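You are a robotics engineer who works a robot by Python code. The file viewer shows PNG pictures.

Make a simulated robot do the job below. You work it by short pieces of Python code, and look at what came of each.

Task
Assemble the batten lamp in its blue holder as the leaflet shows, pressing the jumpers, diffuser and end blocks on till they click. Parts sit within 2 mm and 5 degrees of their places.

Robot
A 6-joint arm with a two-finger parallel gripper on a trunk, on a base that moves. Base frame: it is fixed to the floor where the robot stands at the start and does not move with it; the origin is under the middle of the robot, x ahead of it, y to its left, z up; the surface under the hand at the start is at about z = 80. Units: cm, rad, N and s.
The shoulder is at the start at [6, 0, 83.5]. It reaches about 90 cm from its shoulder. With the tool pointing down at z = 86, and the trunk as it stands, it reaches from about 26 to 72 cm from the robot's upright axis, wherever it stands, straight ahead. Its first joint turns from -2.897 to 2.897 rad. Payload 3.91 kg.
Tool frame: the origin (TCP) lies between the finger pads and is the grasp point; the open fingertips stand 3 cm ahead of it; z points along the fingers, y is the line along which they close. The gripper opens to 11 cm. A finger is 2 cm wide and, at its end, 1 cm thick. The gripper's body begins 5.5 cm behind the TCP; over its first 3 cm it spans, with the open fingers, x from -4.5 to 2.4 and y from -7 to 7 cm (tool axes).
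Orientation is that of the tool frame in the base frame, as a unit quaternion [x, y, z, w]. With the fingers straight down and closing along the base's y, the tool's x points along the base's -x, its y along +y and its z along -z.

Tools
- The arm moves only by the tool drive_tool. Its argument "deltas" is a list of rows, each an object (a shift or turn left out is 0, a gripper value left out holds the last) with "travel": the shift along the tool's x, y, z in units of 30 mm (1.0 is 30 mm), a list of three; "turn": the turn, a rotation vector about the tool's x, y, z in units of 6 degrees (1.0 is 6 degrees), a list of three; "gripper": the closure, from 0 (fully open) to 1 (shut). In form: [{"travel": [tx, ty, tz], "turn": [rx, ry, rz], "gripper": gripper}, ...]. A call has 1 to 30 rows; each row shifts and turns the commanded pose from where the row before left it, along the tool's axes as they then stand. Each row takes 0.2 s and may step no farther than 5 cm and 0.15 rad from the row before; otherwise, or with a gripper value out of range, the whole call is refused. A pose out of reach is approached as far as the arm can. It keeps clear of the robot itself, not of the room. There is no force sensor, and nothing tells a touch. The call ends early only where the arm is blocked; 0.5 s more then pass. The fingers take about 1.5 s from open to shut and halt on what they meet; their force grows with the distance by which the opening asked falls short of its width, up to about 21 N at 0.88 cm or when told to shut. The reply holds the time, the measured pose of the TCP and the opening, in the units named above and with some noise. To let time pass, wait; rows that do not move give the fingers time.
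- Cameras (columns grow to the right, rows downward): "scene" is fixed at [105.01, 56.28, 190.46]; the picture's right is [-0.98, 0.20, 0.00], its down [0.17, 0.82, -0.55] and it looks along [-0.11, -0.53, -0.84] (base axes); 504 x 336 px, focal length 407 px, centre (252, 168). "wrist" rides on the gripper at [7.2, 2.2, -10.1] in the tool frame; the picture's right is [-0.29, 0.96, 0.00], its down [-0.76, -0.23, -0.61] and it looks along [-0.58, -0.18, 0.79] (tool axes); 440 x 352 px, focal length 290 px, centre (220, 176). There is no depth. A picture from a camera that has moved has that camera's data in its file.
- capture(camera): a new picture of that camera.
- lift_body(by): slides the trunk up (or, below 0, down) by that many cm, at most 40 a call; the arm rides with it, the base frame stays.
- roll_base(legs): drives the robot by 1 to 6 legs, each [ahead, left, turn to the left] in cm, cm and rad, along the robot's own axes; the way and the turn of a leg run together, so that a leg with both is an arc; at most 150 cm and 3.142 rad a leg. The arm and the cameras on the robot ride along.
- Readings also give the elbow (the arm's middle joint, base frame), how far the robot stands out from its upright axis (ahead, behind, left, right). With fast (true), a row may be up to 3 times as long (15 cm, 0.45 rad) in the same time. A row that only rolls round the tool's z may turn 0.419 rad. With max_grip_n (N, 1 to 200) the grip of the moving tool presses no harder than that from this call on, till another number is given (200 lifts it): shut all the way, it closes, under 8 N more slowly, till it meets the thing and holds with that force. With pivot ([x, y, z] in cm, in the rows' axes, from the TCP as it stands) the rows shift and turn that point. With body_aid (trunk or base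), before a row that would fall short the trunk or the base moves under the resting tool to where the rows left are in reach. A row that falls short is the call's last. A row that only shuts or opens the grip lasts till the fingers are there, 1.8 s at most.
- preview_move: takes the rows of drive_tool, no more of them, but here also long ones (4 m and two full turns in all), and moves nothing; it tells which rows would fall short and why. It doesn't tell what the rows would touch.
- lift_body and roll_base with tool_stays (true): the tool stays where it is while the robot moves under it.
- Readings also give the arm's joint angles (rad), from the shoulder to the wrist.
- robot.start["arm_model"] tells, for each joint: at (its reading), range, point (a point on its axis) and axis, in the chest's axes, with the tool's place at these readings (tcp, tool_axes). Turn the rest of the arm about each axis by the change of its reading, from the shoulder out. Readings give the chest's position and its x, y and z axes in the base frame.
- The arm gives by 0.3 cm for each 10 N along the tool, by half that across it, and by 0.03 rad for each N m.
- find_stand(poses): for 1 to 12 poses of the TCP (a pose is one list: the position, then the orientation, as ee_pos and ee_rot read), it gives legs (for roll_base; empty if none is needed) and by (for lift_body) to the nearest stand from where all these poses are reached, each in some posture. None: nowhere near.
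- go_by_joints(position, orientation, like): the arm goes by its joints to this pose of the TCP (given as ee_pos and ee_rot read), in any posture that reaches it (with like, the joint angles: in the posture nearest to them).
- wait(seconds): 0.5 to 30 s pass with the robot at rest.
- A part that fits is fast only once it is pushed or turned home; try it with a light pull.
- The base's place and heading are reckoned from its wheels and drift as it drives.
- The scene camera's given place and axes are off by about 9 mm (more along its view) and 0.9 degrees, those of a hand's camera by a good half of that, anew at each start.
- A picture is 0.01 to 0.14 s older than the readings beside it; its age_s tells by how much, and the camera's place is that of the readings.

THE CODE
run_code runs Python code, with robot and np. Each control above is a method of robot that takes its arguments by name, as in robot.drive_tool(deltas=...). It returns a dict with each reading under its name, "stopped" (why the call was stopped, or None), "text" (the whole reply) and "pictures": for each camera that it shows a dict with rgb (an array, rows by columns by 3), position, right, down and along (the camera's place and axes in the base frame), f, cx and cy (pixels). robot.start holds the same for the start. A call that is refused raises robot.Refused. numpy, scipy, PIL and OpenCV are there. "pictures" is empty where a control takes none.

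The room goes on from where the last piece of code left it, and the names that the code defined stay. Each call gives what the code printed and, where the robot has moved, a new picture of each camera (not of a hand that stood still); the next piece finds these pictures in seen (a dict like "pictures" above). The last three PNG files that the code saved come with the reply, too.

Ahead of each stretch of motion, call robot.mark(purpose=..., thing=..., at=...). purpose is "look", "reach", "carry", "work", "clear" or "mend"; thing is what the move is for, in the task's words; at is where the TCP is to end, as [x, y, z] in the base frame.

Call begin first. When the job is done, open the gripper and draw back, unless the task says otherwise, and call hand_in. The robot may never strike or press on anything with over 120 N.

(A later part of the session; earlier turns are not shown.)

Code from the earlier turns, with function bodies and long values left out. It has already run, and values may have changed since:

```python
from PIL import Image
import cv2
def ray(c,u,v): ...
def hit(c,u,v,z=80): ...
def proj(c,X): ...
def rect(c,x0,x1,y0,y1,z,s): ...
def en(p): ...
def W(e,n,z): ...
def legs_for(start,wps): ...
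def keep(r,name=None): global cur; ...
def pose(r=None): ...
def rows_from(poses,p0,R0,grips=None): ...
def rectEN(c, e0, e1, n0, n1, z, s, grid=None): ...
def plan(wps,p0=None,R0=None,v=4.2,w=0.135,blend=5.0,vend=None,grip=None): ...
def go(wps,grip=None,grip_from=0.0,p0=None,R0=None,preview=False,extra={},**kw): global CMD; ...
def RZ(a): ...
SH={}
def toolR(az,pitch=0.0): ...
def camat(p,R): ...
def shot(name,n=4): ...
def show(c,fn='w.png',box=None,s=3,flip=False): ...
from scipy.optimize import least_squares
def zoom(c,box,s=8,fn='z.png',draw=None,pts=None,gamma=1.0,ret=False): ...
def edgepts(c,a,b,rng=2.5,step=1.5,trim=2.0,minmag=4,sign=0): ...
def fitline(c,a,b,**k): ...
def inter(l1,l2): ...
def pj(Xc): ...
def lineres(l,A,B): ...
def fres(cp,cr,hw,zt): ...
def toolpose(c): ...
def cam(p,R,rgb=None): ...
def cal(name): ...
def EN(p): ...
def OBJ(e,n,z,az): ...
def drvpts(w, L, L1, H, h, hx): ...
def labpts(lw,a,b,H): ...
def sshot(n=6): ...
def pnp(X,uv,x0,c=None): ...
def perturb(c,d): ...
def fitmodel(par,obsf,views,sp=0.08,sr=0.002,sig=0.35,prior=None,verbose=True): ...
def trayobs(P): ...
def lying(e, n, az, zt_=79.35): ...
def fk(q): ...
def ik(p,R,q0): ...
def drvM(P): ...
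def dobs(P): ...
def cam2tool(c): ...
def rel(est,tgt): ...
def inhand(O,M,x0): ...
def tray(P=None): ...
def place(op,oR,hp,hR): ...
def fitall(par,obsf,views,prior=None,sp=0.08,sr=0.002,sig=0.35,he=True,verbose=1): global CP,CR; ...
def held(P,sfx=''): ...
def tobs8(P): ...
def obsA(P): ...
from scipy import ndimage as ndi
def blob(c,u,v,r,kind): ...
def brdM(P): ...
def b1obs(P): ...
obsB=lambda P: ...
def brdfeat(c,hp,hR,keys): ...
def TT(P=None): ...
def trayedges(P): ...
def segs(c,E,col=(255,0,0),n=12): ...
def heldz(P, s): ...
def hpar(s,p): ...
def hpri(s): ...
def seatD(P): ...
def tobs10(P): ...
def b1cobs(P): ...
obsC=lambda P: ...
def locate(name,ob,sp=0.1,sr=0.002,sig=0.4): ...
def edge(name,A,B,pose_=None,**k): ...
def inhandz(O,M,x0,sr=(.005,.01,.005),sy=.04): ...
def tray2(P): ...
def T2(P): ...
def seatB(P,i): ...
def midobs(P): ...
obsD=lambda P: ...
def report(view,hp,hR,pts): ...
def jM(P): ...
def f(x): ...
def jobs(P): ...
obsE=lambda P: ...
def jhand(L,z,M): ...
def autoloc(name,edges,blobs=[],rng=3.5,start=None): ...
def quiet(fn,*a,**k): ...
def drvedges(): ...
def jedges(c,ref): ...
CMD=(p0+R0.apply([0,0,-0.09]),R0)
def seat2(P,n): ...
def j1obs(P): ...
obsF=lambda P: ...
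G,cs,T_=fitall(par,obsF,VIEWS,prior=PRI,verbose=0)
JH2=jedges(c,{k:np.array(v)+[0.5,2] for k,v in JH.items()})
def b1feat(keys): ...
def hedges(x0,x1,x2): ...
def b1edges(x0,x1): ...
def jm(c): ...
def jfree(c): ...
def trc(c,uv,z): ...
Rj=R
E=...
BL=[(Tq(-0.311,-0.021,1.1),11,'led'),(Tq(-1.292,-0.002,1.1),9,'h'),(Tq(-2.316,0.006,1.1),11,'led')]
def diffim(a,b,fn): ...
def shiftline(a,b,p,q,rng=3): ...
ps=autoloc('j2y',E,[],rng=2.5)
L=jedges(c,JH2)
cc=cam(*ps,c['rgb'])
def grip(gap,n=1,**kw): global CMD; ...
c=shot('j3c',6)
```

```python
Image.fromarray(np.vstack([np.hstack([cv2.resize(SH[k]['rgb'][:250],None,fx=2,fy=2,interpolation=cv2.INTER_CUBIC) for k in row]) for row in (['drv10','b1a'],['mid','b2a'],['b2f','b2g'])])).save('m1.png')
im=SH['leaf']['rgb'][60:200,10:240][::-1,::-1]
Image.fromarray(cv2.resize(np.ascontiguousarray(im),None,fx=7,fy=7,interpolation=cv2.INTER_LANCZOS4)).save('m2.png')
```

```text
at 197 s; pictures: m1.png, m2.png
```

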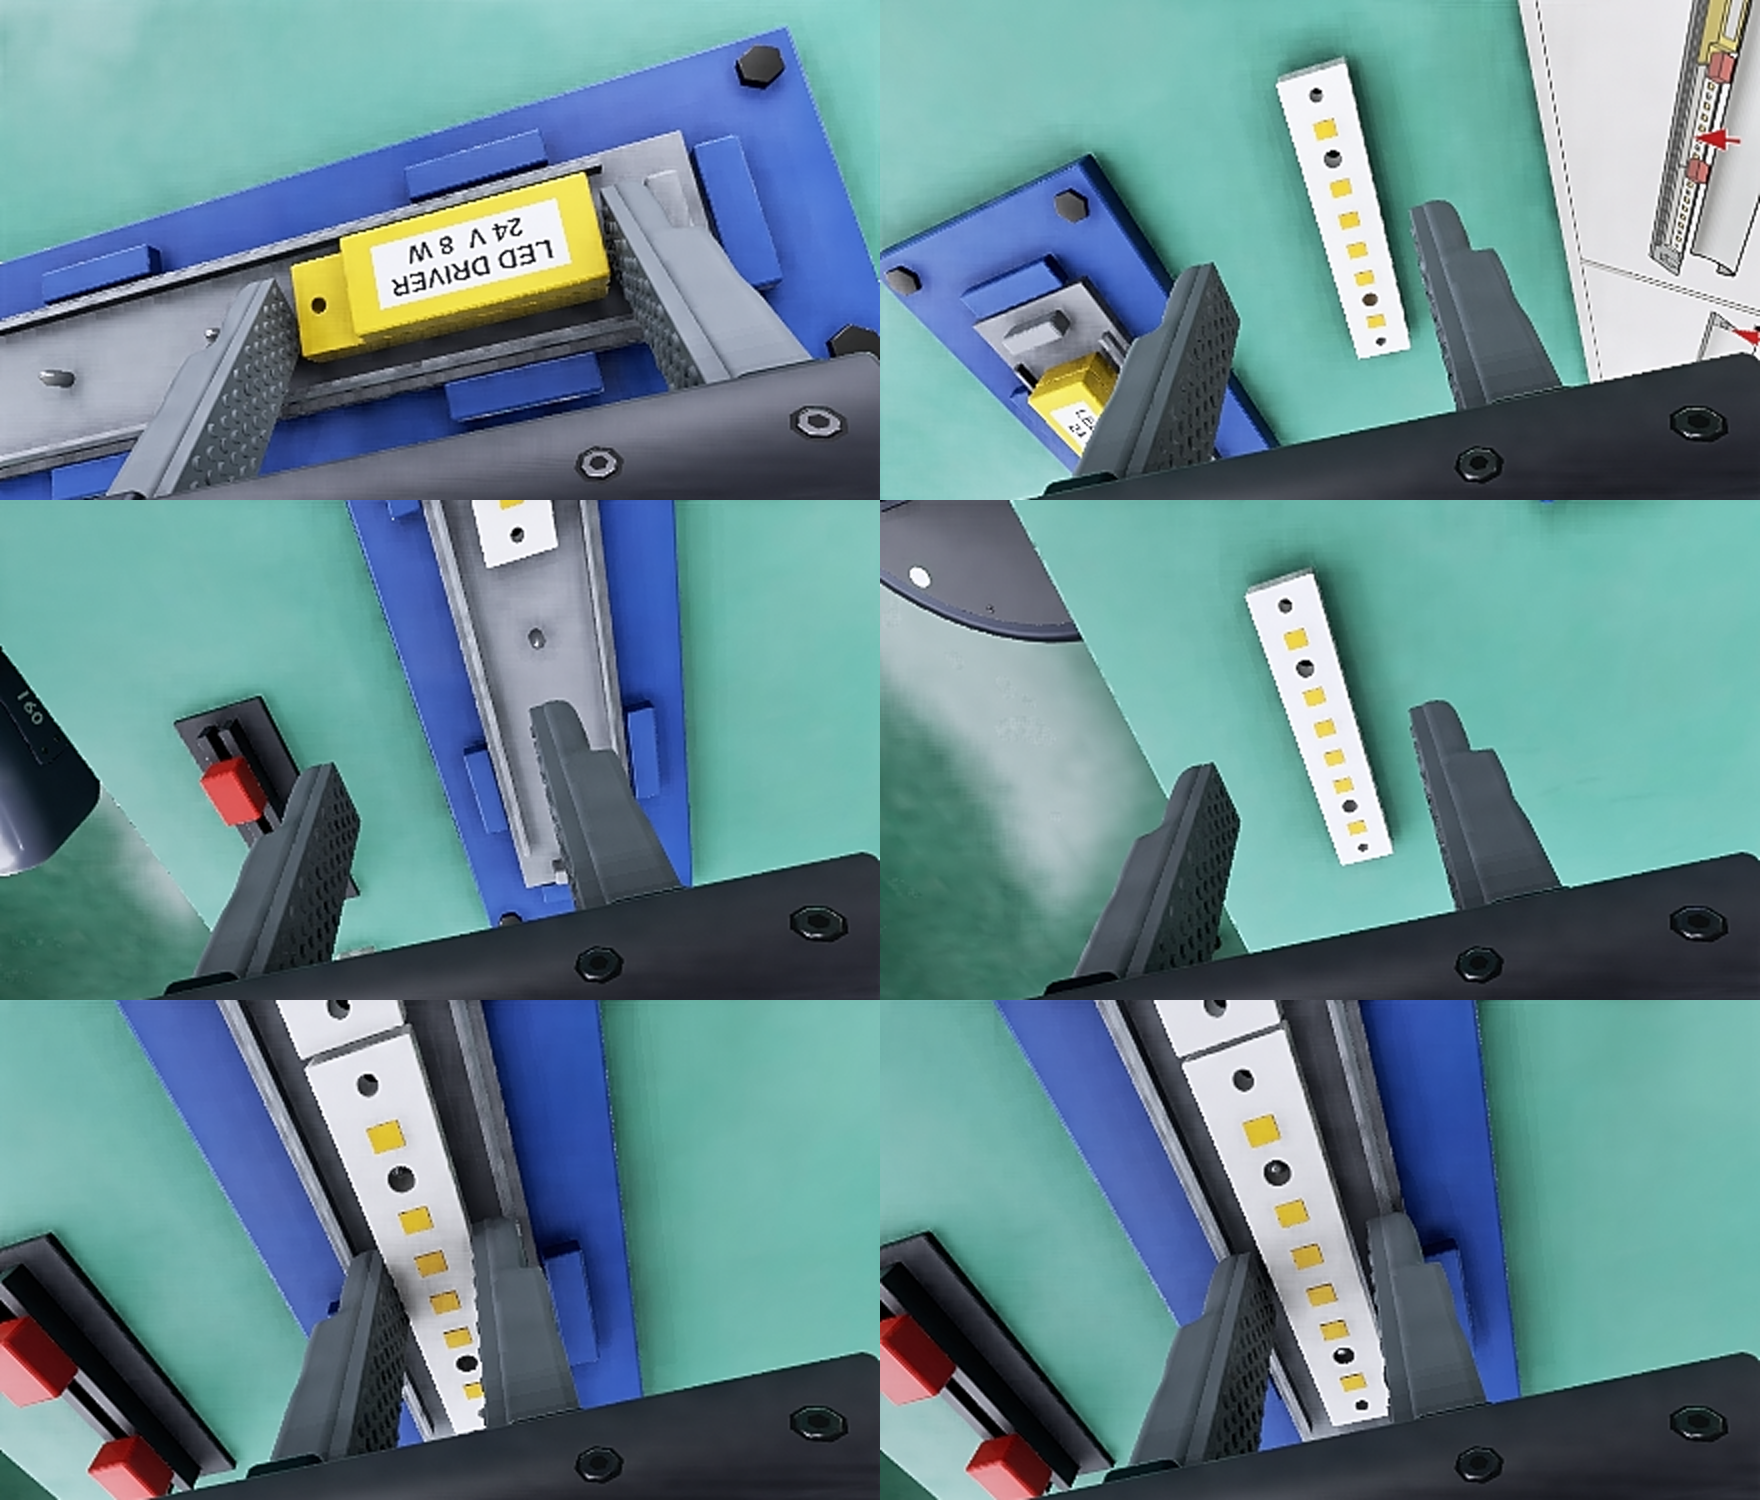

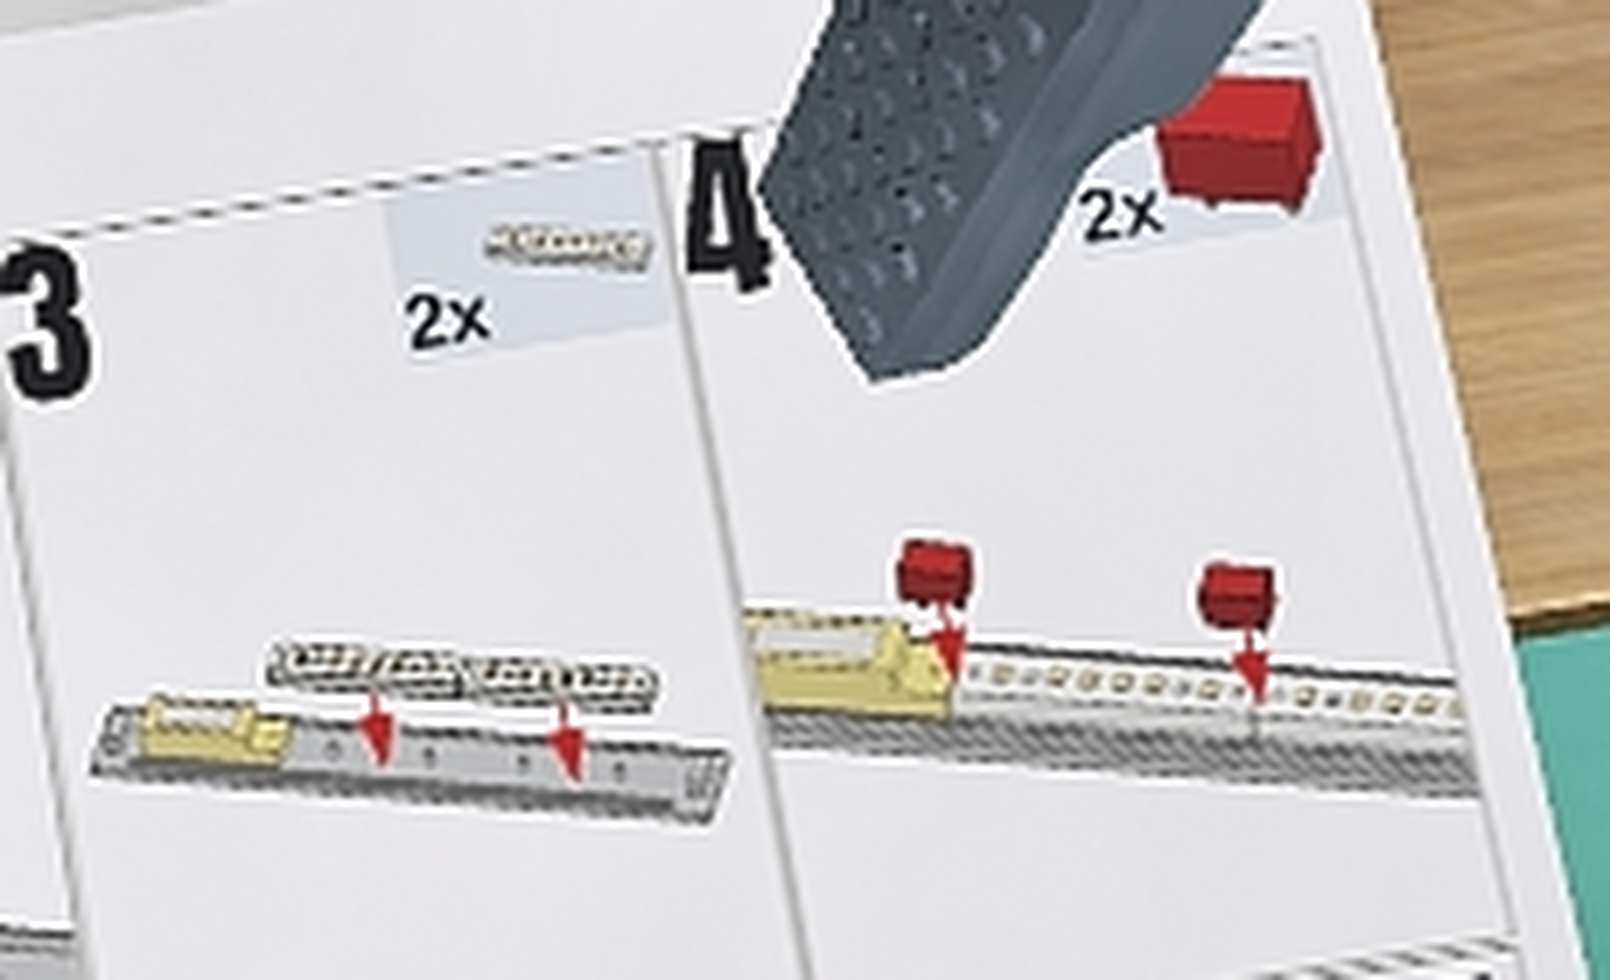

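```python
show(SH['j1h'],'a.png',s=3);show(SH['j2a'],'b.png',s=3);show(SH['b2g'],'c.png',s=3)
for k in ['b2c','b2d','b2e','b2f','b2g']:
    c=SH[k];print(k,np.round(EN(toolpose(c)[0]),2),None if c['cmd'] is None else np.round(EN(c['cmd'][0]),2),c['gap'])
```

```text
b2c [90.99 77.4  87.27] [91.33 77.46 87.23] 2.13
b2d [91.32 77.45 85.99] [91.51 77.62 85.34] 2.13
b2e [91.4  77.58 86.29] [91.54 77.65 86.18] 2.13
b2f [91.3  77.49 85.35] [91.34 77.61 85.3 ] 2.13
b2g [91.18 77.39 85.41] [91.34 77.61 85.3 ] 2.91
at 197 s; pictures: a.png, b.png, c.png
```

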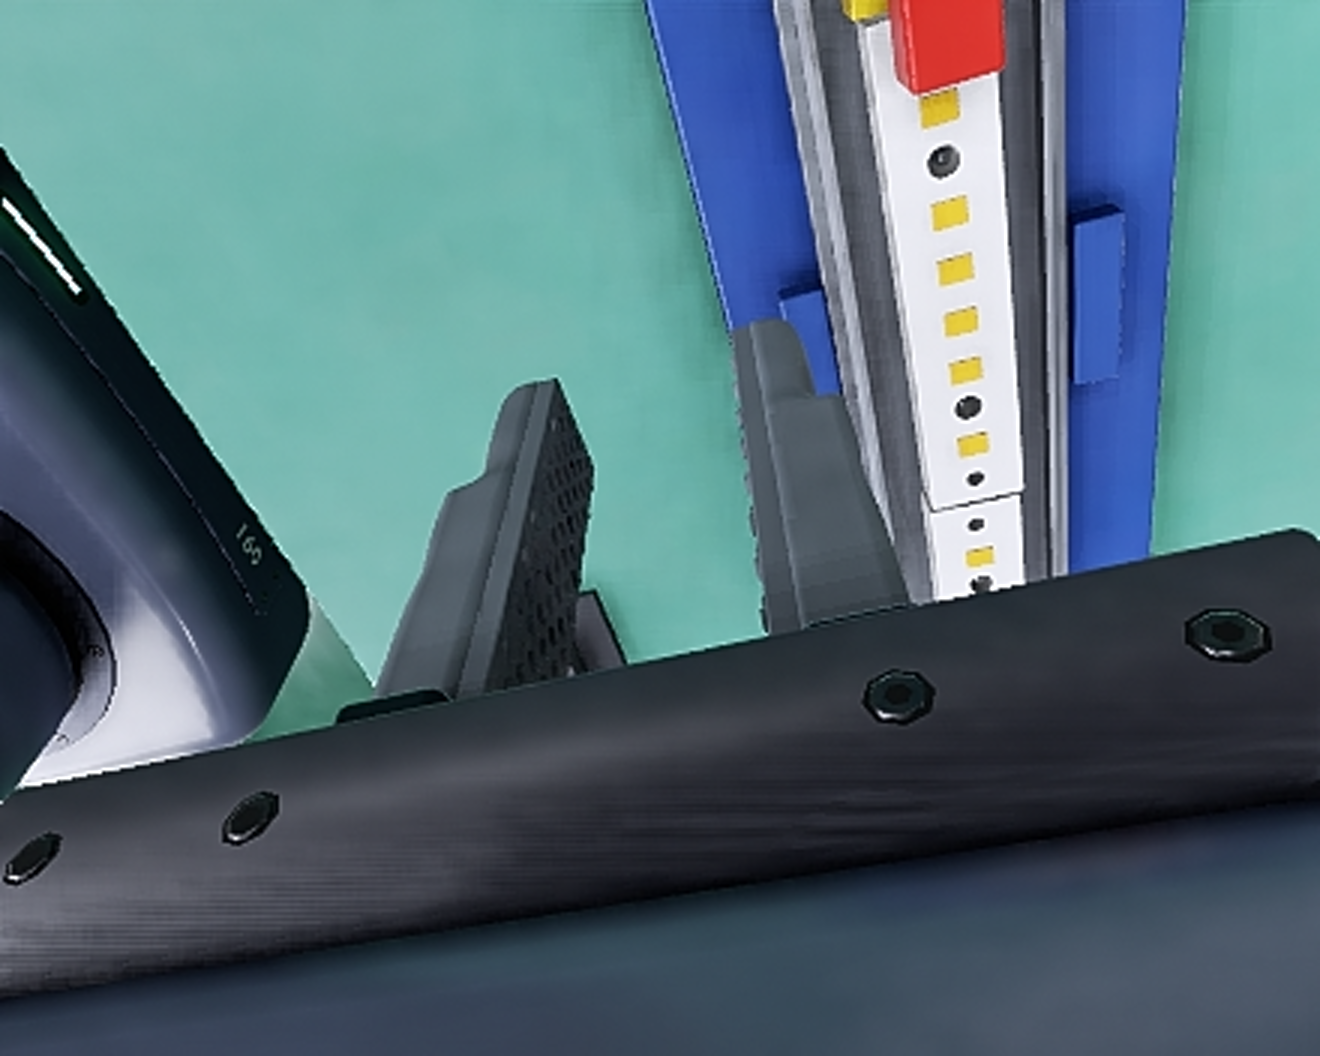

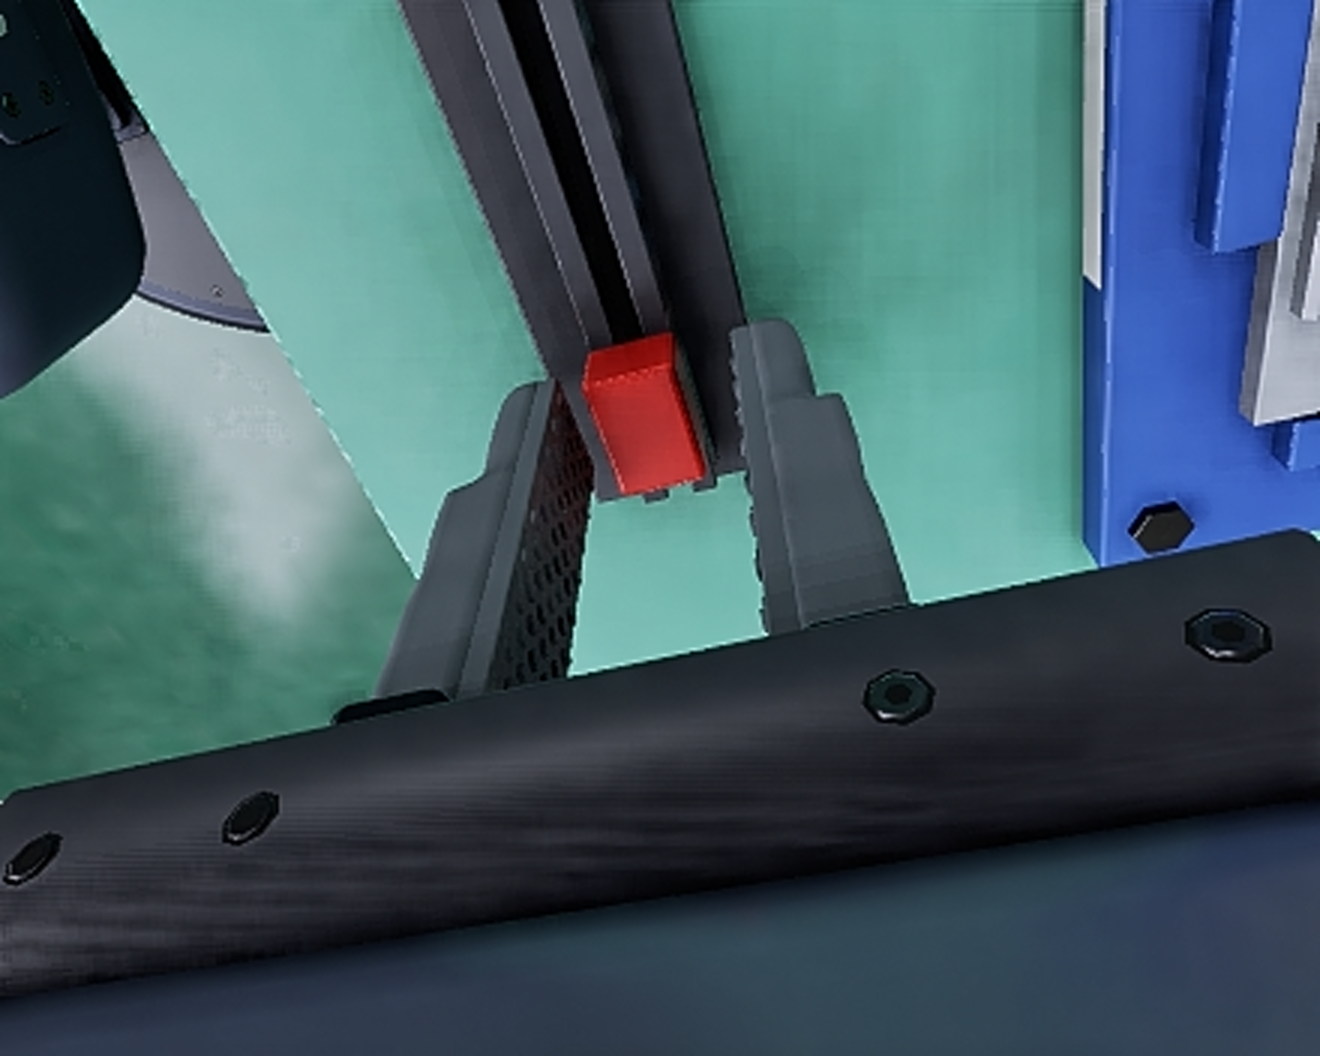

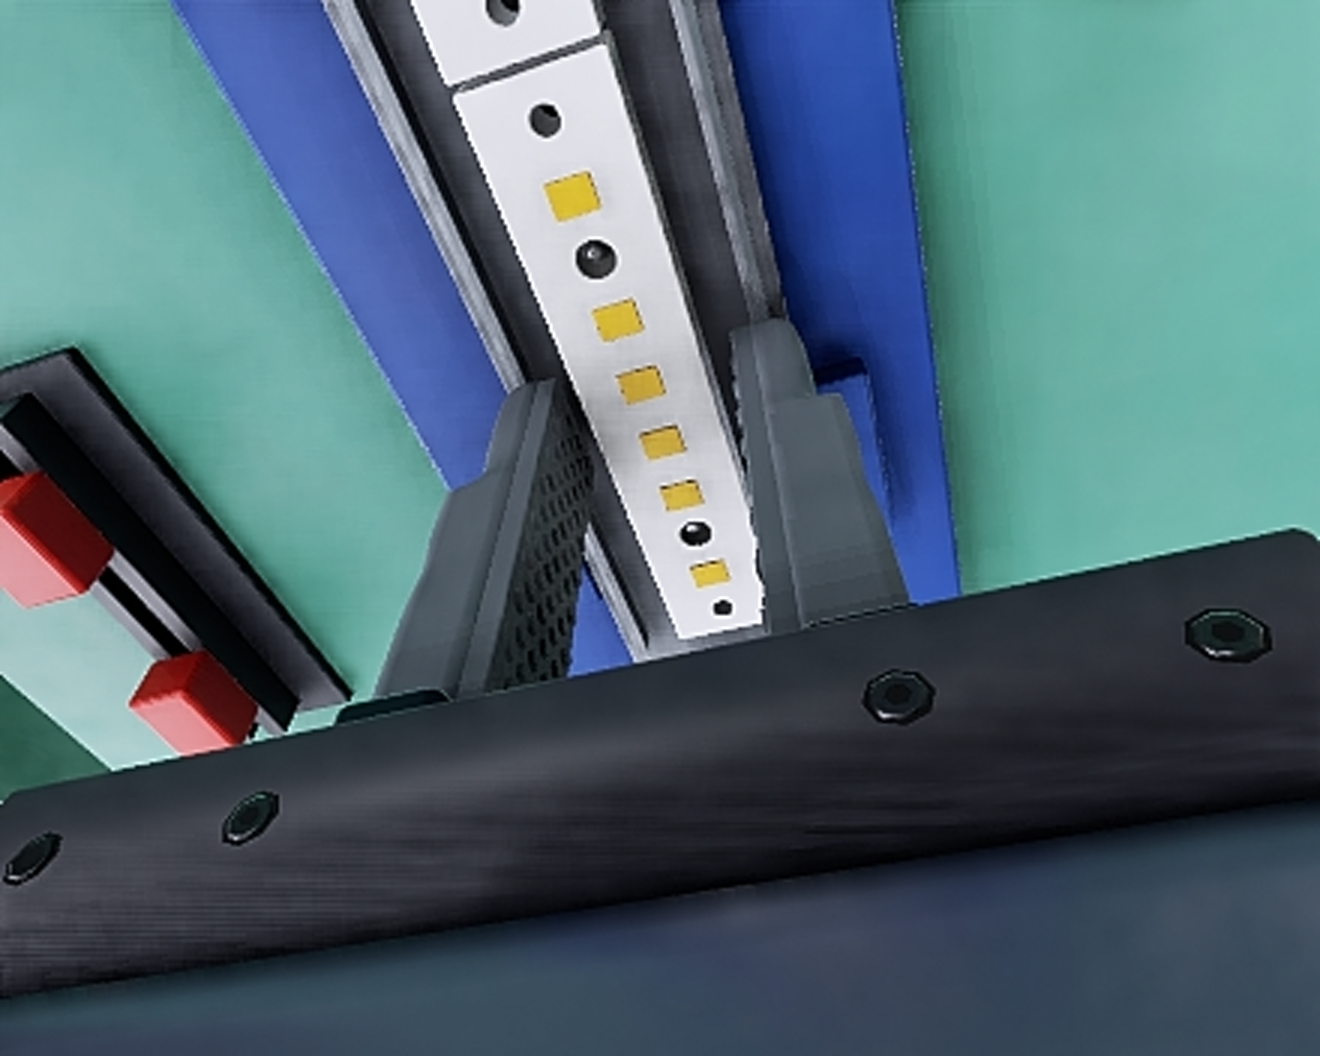

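```python
ims=[]
for k in ['j2c','j2d','j2g','j2i','j2n','j2p','j2w','j2z','j3a','j3c']:
    c=SH[k];q=blob(c,205,78,12,'h');u,v=int(q[0]),int(q[1])
    im=c['rgb'][v-10:v+11,u-10:u+11].astype(float);im=np.clip(im*2.0,0,255).astype(np.uint8)
    im=cv2.resize(im,None,fx=14,fy=14,interpolation=cv2.INTER_CUBIC);cv2.putText(im,k,(5,20),0,0.7,(255,0,255),2);ims.append(im)
Image.fromarray(np.vstack([np.hstack(ims[:5]),np.hstack(ims[5:])])).save('a.png')
zoom(SH['j1h'],(260,0,370,70),12,'b.png')
zoom(SH['j2z'],(100,10,320,130),7,'c.png',gamma=0.7)
```

```text
at 197 s; pictures: a.png, b.png, c.png
```

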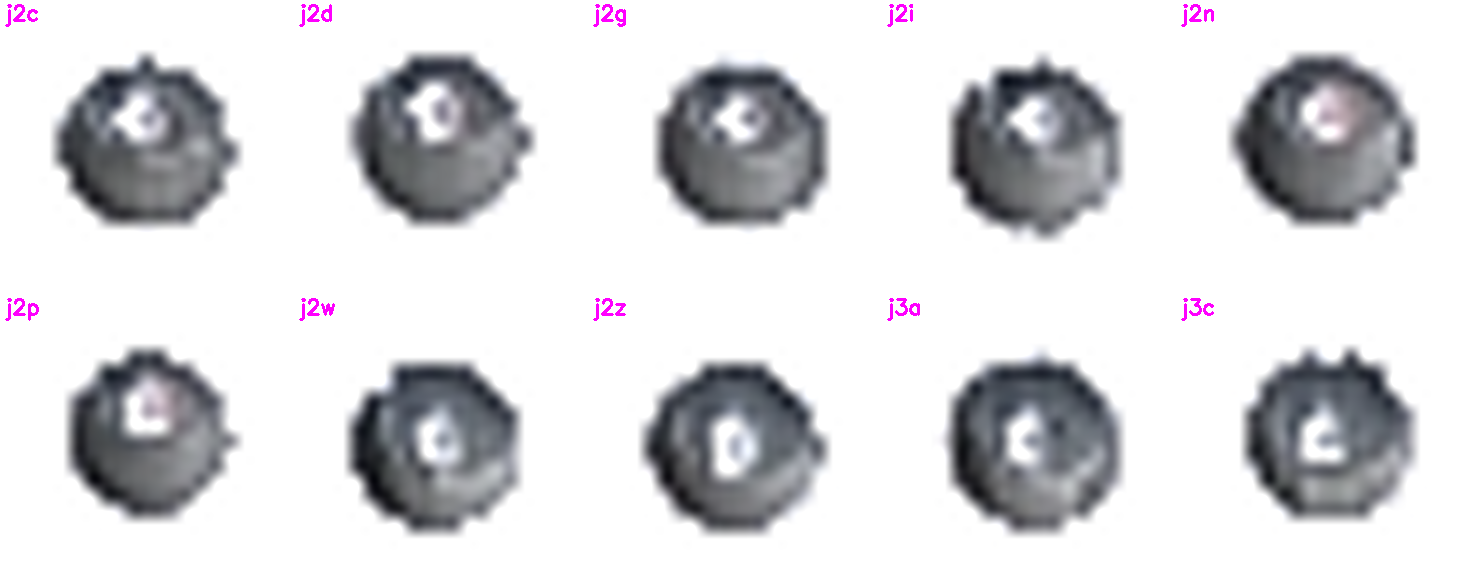

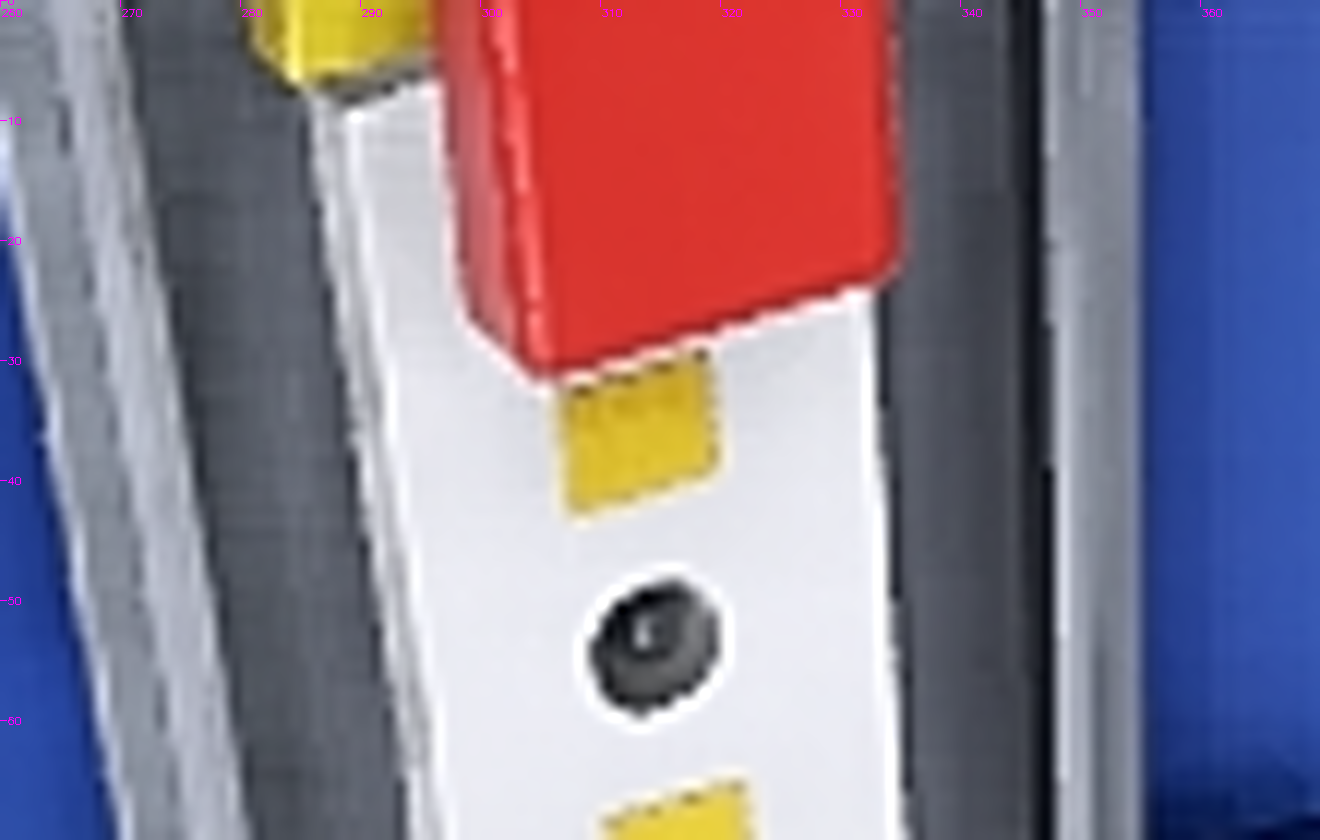

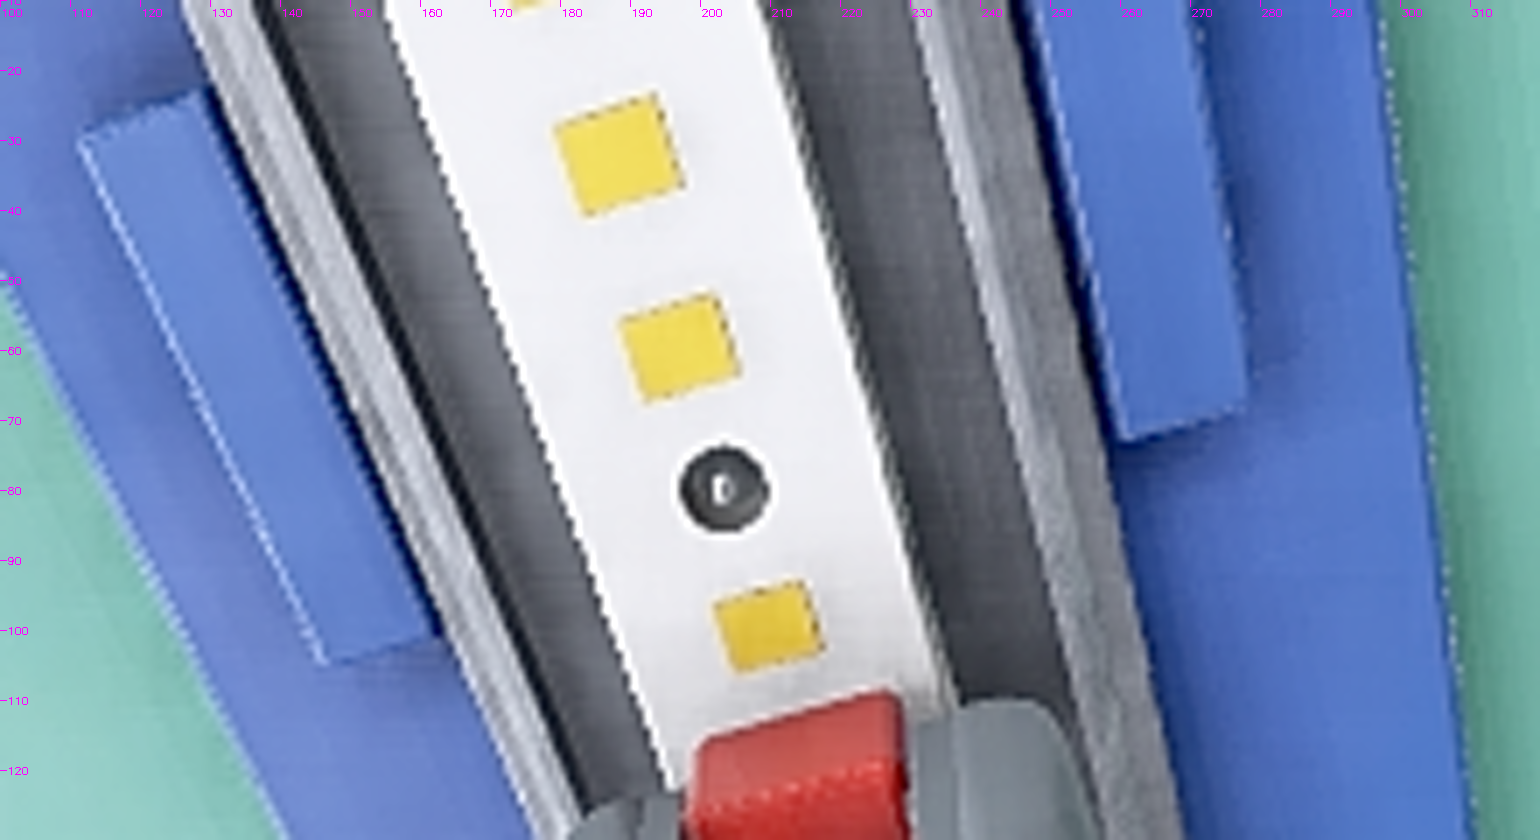

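```python
def xat(l,y): a,b=l;return a[0]+(b[0]-a[0])*(y-a[1])/(b[1]-a[1])
def yat(l,x): a,b=l;return a[1]+(b[1]-a[1])*(x-a[0])/(b[0]-a[0])
def lk(a,b,box,mode='xy'):
    """sub-pixel shift of a patch from shot a to b (gain+offset free)"""
    A=ndi.gaussian_filter(SH[a]['rgb'].astype(float),(0.8,0.8,0));B=ndi.gaussian_filter(SH[b]['rgb'].astype(float),(0.8,0.8,0))
    if len(box)==4:
        yy,xx=np.mgrid[box[1]:box[3],box[0]:box[2]];yy=yy.ravel();xx=xx.ravel()
    else:
        p,q,w=np.array(box[0],float),np.array(box[1],float),box[2]
        ys=np.arange(int(p[1]),int(q[1]));xs=p[0]+(q[0]-p[0])*(ys-p[1])/(q[1]-p[1])
        xx=(np.round(xs)[:,None]+np.arange(-w,w+1)[None]).ravel().astype(int);yy=np.repeat(ys,2*w+1)
    def f(d):
        dx,dy=(d[0],d[1]) if mode=='xy' else (d[0],0)
        out=[]
        for ch in range(3):
            a_=A[yy,xx,ch];b_=ndi.map_coordinates(B[...,ch],[yy+dy,xx+dx],order=3,prefilter=False)
            a_=ndi.map_coordinates(A[...,ch],[yy,xx],order=3,prefilter=False)
            M=np.stack([b_,np.ones_like(b_)],1);out.append(a_-M@np.linalg.lstsq(M,a_,rcond=None)[0])
        return np.concatenate(out)
    s=least_squares(f,[0.01,0.01] if mode=='xy' else [0.01],diff_step=None,x_scale=1.0);return s.x.round(2)
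for a,b in [('j2z','j3a'),('j3a','j3b'),('j3b','j3c'),('j2q','j2r'),('j2r','j2s'),('j2n','j2o'),('j2i','j2j'),('j2j','j2k'),('j2c','j2d')]:
    print(a,b,'holderL',lk(a,b,((104,52),(140,125),5),'x'),'railL',lk(a,b,((156,60),(178,112),4),'x'),'railR',lk(a,b,((241,50),(252,98),4),'x'),'blockR',lk(a,b,(262,55,285,80)),'LED',lk(a,b,(197,90,222,108)),'jumper',lk(a,b,(198,111,222,128)))
for a,b in [('j1d','j1e'),('j1e','j1f'),('j1f','j1g'),('j1e','j1g')]:
    print(a,b,'holderL',lk(a,b,((104,52),(140,125),5),'x'),'railL',lk(a,b,((156,60),(178,112),4),'x'),'railR',lk(a,b,((241,50),(252,98),4),'x'),'blockR',lk(a,b,(258,25,282,50)),'drv',lk(a,b,(178,75,225,100)),'jumper',lk(a,b,(198,111,222,128)))
```

```text
j2z j3a holderL [-2.75] railL [-2.09] railR [-0.84] blockR [-0.51 -0.33] LED [-1.66  0.15] jumper [-1.86  0.5 ]
j3a j3b holderL [-0.33] railL [0.5] railR [0.68] blockR [0.22 0.77] LED [0.94 0.41] jumper [0.81 0.48]
j3b j3c holderL [5.18] railL [4.5] railR [1.29] blockR [-1.2  -1.92] LED [ 1.88 -3.51] jumper [ 0.38 -0.5 ]
j2q j2r holderL [0.46] railL [0.44] railR [0.22] blockR [0.09 0.52] LED [0.36 0.35] jumper [0.54 0.11]
j2r j2s holderL [1.95] railL [1.13] railR [-0.27] blockR [-0.74 -0.88] LED [ 0.16 -1.53] jumper [-0.   -0.09]
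j2n j2o holderL [3.8] railL [3.9] railR [3.9] blockR [ 3.52 -0.12] LED [ 3.8  -0.08] jumper [ 4.92 -0.5 ]
j2i j2j holderL [0.06] railL [-0.03] railR [0.01] blockR [ 0.11 -0.03] LED [-0.06  0.01] jumper [-0.02  0.05]
j2j j2k holderL [0.36] railL [0.32] railR [0.21] blockR [ 0.12 -0.18] LED [ 0.23 -0.35] jumper [ 0.08 -0.12]
j2c j2d holderL [-0.6] railL [-0.58] railR [-0.39] blockR [-0.13  1.41] LED [0.02 1.39] jumper [-0.1   0.06]
j1d j1e holderL [-0.26] railL [-0.09] railR [-0.02] blockR [-0.03 -0.06] drv [-0.05 -0.04] jumper [ 0.07 -0.02]
j1e j1f holderL [1.97] railL [-0.07] railR [0.14] blockR [-0.81 -1.02] drv [-0.02  0.36] jumper [0.03 0.08]
j1f j1g holderL [0.84] railL [2.92] railR [2.84] blockR [3.82 0.39] drv [ 2.7  -1.67] jumper [ 2.3  -0.91]
j1e j1g holderL [2.79] railL [2.84] railR [2.98] blockR [ 2.94 -0.62] drv [ 2.68 -1.3 ] jumper [ 2.31 -0.79]
at 197 s; pictures: none, as the robot has not moved
```

```python
ref='j2d'
def pegtip(k,u=205,v=78):
    c=SH[k];q=blob(c,u,v,12,'h');im=c['rgb'].astype(float).mean(-1)
    yy,xx=np.mgrid[int(q[1])-5:int(q[1])+6,int(q[0])-5:int(q[0])+6];m=np.hypot(xx+.5-q[0],yy+.5-q[1])<4.0
    w=np.clip(im[yy,xx]-85,0,None)*m
    return q,np.array([(w*(xx+.5)).sum(),(w*(yy+.5)).sum()])/w.sum()
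for k in ['j1d','j1e','j2c','j2d','j2e','j2g','j2h','j2i','j2l','j2n','j2w','j2x','j2z','j3b','j3c']:
    c=SH[k];L=jedges(c,JH2)
    s=''
    if k[1]!='1':
        q,t=pegtip(k);led=blob(c,211,101,11,'led');s='hole %s tip-hole %s nb-tip %.2f nb-led %.2f'%(q.round(2),(t-q).round(2),yat(L['nb'],213)-t[1],yat(L['nb'],213)-led[1])
    print(k,'z %.2f'%toolpose(c)[0][2],'hold',lk(ref,k,((104,52),(140,125),5),'x'),lk(ref,k,((301,40),(312,150),5),'x'),'railL',lk(ref,k,((156,60),(166,84),4),'x'),lk(ref,k,((166,84),(178,112),4),'x'),lk(ref,k,((212,198),(220,214),3),'x'),'railR',lk(ref,k,((243,60),(252,98),4),'x'),s)
```

```text
j1d z 86.32 hold [-0.61] [0.09] railL [-0.71] [-0.78] [0.87] railR [0.06] 
j1e z 86.31 hold [-0.85] [-0.12] railL [-0.84] [-0.85] [0.72] railR [0.04] 
j2c z 86.31 hold [0.59] [0.15] railL [0.59] [0.58] [0.38] railR [0.39] hole [204.39  82.56] tip-hole [-0.9 -2. ] nb-tip 33.88 nb-led 12.52
j2d z 86.28 hold [0.] [0.] railL [0.] [-0.] [-0.] railR [0.] hole [204.31  84.08] tip-hole [-0.72 -1.94] nb-tip 32.29 nb-led 11.00
j2e z 86.80 hold [3.5] [-0.36] railL [2.62] [2.41] [1.83] railR [0.66] hole [204.49  79.17] tip-hole [-0.34 -1.68] nb-tip 36.98 nb-led 16.00
j2g z 86.23 hold [-0.52] [0.28] railL [-0.4] [-0.41] [-0.26] railR [-0.01] hole [203.98  84.52] tip-hole [-0.49 -1.89] nb-tip 32.24 nb-led 10.91
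j2h z 86.47 hold [1.72] [0.56] railL [1.46] [1.35] [1.17] railR [0.86] hole [204.82  82.88] tip-hole [-0.95 -1.98] nb-tip 34.14 nb-led 12.93
j2i z 86.23 hold [-0.58] [0.35] railL [-0.33] [-0.39] [-0.34] railR [0.12] hole [203.83  84.71] tip-hole [-0.33 -2.14] nb-tip 32.44 nb-led 10.87
j2l z 86.70 hold [6.67] [2.53] railL [-1.19] [-1.65] [-1.55] railR [3.89] hole [207.13  78.48] tip-hole [-0.16 -1.94] nb-tip 36.78 nb-led 15.37
j2n z 86.40 hold [-0.29] [0.37] railL [-0.28] [-0.04] [1.26] railR [-0.1] hole [203.57  83.18] tip-hole [-0.49 -1.68] nb-tip 31.93 nb-led 10.73
j2w z 86.38 hold [-0.14] [-0.43] railL [-0.15] [0.04] [0.72] railR [-0.28] hole [203.19  79.96] tip-hole [-0.45 -0.37] nb-tip 32.17 nb-led 12.16
j2x z 86.78 hold [2.35] [-1.68] railL [1.65] [1.67] [1.97] railR [-0.56] hole [203.78  78.08] tip-hole [-0.42 -0.07] nb-tip 33.75 nb-led 14.32
j2z z 86.35 hold [-0.25] [-0.27] railL [-0.21] [0.01] [0.8] railR [-0.19] hole [203.46  79.92] tip-hole [-0.59 -0.03] nb-tip 32.08 nb-led 12.35
j3b z 86.14 hold [-3.4] [-0.35] railL [-1.74] [-1.57] [-0.44] railR [-0.33] hole [202.56  80.11] tip-hole [-0.54 -0.05] nb-tip 32.56 nb-led 12.44
j3c z 86.82 hold [1.99] [-1.86] railL [2.85] [2.84] [2.98] railR [0.97] hole [204.97  77.21] tip-hole [-0.91  0.53] nb-tip 34.65 nb-led 15.54
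at 197 s; pictures: none, as the robot has not moved
```

```python
robot.mark(purpose='mend',thing='jumper',at=list(W(96.85,77.5,86.3)))
grip(0,max_grip_n=200)
go([(W(96.90,77.47,89.3),Rj,1.5)])
go([(W(96.90,77.50,86.12),Rj,0.8)])
def sig(k):
    c=SH[k];L=jedges(c,JH2);q,t=pegtip(k);led=blob(c,211,101,11,'led')
    print(k,np.round(EN(toolpose(c)[0]),2),'hold',lk(ref,k,((104,52),(140,125),5),'x'),lk(ref,k,((301,40),(312,150),5),'x'),'railL',lk(ref,k,((156,60),(178,112),4),'x'),'railR',lk(ref,k,((243,60),(252,98),4),'x'),'tip-hole %s nb %.2f nb-tip %.2f nb-led %.2f'%((t-q).round(2),yat(L['nb'],213),yat(L['nb'],213)-t[1],yat(L['nb'],213)-led[1]))
shot('j3d',6);sig('j3d')
for k in ['j2j','j2k','j2o','j2q','j2r','j3a']: sig(k)
```

```text
gap 1.5 [96.82 77.61 86.67] None
t 198.7 rows 4 at [96.86 77.66 89.35] err [0.1  0.17 0.05] [-0.09  0.07  0.4 ] gap 1.5 q [0.054, 0.358, 0.0, 1.789, 0.007, 0.988, 1.506]
t 200.2 rows 6 at [96.78 77.48 86.29] err [-0.1   0.07  0.17] [-0.35  0.05  0.25] gap 1.5 q [0.058, 0.415, 0.0, 1.824, 0.007, 0.894, 1.503]
cam in tool [  7.18   2.22 -10.05] [-0.5828 -0.177   0.793 ]
j3d [96.76 77.48 86.27] hold [-0.62] [-0.02] railL [1.26] railR [1.6] tip-hole [-0.21 -0.16] nb 112.39 nb-tip 34.37 nb-led 14.32
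j2j [96.89 77.55 86.23] hold [-0.53] [0.5] railL [-0.4] railR [0.11] tip-hole [-0.2  -2.09] nb 115.03 nb-tip 32.41 nb-led 10.84
j2k [96.92 77.51 86.28] hold [-0.11] [0.75] railL [-0.08] railR [0.34] tip-hole [-0.1  -1.72] nb 114.94 nb-tip 32.28 nb-led 10.85
j2o [96.97 77.67 86.37] hold [3.53] [4.14] railL [3.73] railR [3.81] tip-hole [-0.19 -1.69] nb 114.45 nb-tip 33.07 nb-led 11.88
j2q [96.78 77.53 86.43] hold [0.27] [-0.13] railL [0.07] railR [-0.59] tip-hole [-0.58 -1.98] nb 110.44 nb-tip 32.11 nb-led 10.54
j2r [96.82 77.51 86.46] hold [0.73] [-0.17] railL [0.5] railR [-0.36] tip-hole [-0.33 -2.16] nb 110.86 nb-tip 32.09 nb-led 10.56
j3a [96.69 77.38 86.22] hold [-2.99] [-0.46] railL [-2.19] railR [-1.09] tip-hole [-0.81 -0.15] nb 111.92 nb-tip 32.36 nb-led 12.24
at 200 s; pictures: scene, wrist
```

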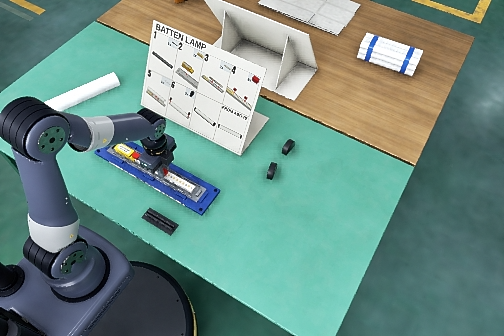

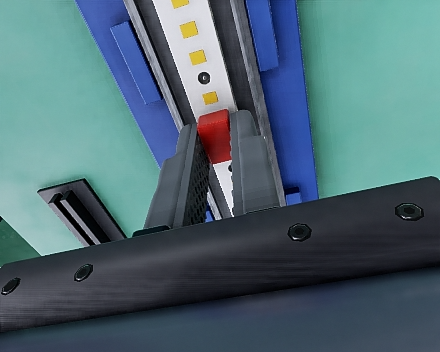

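```python
robot.mark(purpose='work',thing='jumper',at=list(W(96.85,77.5,86.25)))
go([(W(96.90,77.50,85.35),Rj,0.4)])
shot('j3e',6);sig('j3e');diffim('j3d','j3e','d1.png')
```

```text
t 201.1 rows 4 at [96.72 77.58 86.12] err [-0.07  0.18  0.77] [-0.18 -0.14  0.15] gap 1.5 q [0.056, 0.424, 0.0, 1.82, 0.007, 0.894, 1.506]
cam in tool [  7.25   2.4  -10.15] [-0.5816 -0.1762  0.7941]
j3e [96.75 77.49 86.15] hold [-2.64] [0.17] railL [-1.56] railR [-0.38] tip-hole [-0.56  0.12] nb 112.39 nb-tip 32.18 nb-led 12.16
at 201 s; pictures: scene, wrist, d1.png
```

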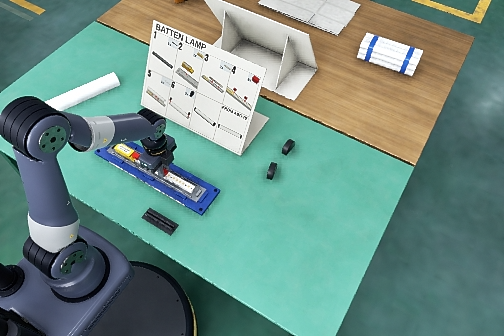

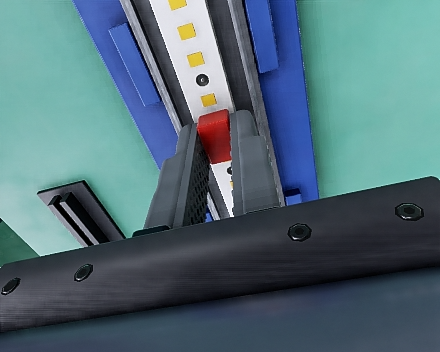

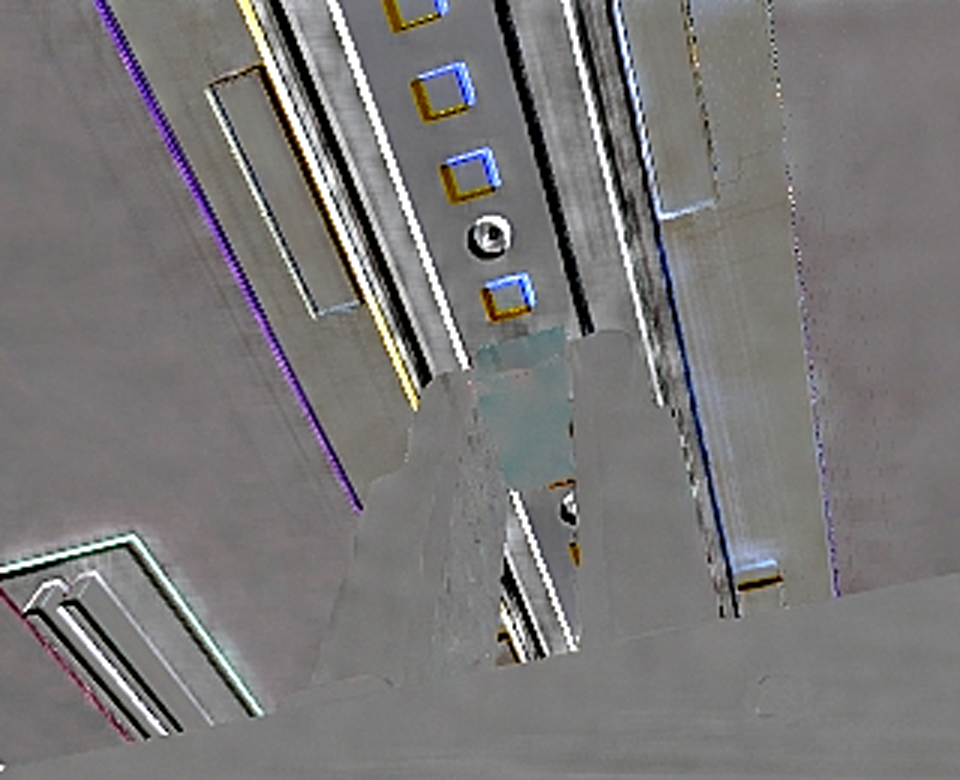

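```python
def fartip(k,u,v):
    c=SH[k];q=blob(c,u,v,8,'h');im=c['rgb'].astype(float).mean(-1)
    yy,xx=np.mgrid[int(q[1])-5:int(q[1])+6,int(q[0])-5:int(q[0])+6];m=np.hypot((xx+.5-q[0])/1.15,yy+.5-q[1])<3.0
    w=np.clip(im[yy,xx]-90,0,None)*m
    return q,np.array([(w*(xx+.5)).sum(),(w*(yy+.5)).sum()])/w.sum()
ims=[]
for k,u,v in [('j1g',234,169),('j2o',236,170.5),('j2q',232,168.5),('j3a',231,170)]:
    c=SH[k];q,t=fartip(k,u,v)
    ft=fitline(c,(u-16,v-8),(u+4,v-12.5),rng=3,trim=1,step=1)
    nb=fitline(c,(u-28,v-54),(u-8,v-60),rng=3,trim=1,step=1)
    print(k,q.round(2),(t-q).round(2),'tip-ft %.2f'%(t[1]-yat(ft,t[0]-5)),'tip-nb %.2f'%(t[1]-yat(nb,t[0]-18)))
    ims.append(zoom(c,(int(u)-25,int(v)-20,int(u)+12,int(v)+12),11,ret=True,draw=[ft],pts=[t]))
Image.fromarray(np.hstack(ims)).save('a.png')
```

```text
j1g [234.18 169.33] [-0.27 -2.1 ] tip-ft 8.26 tip-nb 56.86
j2o [236.35 170.97] [-0.03 -2.04] tip-ft 8.04 tip-nb 56.03
j2q [232.26 168.57] [-0.17 -1.77] tip-ft 8.58 tip-nb 56.68
j3a [231.06 170.14] [ 0.11 -1.12] tip-ft 8.04 tip-nb 57.16
at 201 s; pictures: a.png
```

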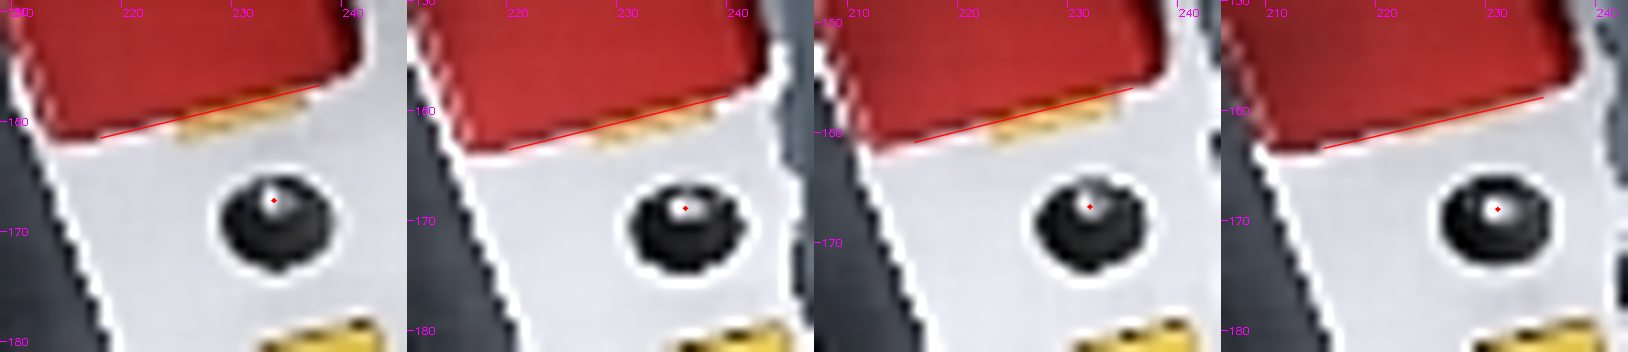

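```python
robot.mark(purpose='work',thing='jumper',at=list(W(96.8,77.5,86.6)))
go([(W(96.90,77.49,86.0),Rj,0.5)])
grip(2.0)
shot('j3f',6);sig('j3f')
c=SH['j3f'];zoom(c,(160,70,280,200),8,'z.png')
print(lk('j3e','j3f',(203,111,225,126)))
```

```text
t 201.8 rows 3 at [96.72 77.58 86.12] err [-0.07  0.19  0.12] [-0.07 -0.18  0.15] gap 1.5 q [0.056, 0.421, 0.0, 1.82, 0.007, 0.897, 1.504]
gap 1.97 [96.78 77.5  86.07] None
cam in tool [  7.19   2.08 -10.21] [-0.582  -0.1757  0.7939]
j3f [96.77 77.56 86.13] hold [-0.88] [3.] railL [0.55] railR [2.24] tip-hole [-0.24  0.04] nb 113.57 nb-tip 33.15 nb-led 13.05
[2.3 0.6]
at 203 s; pictures: scene, wrist, z.png
```

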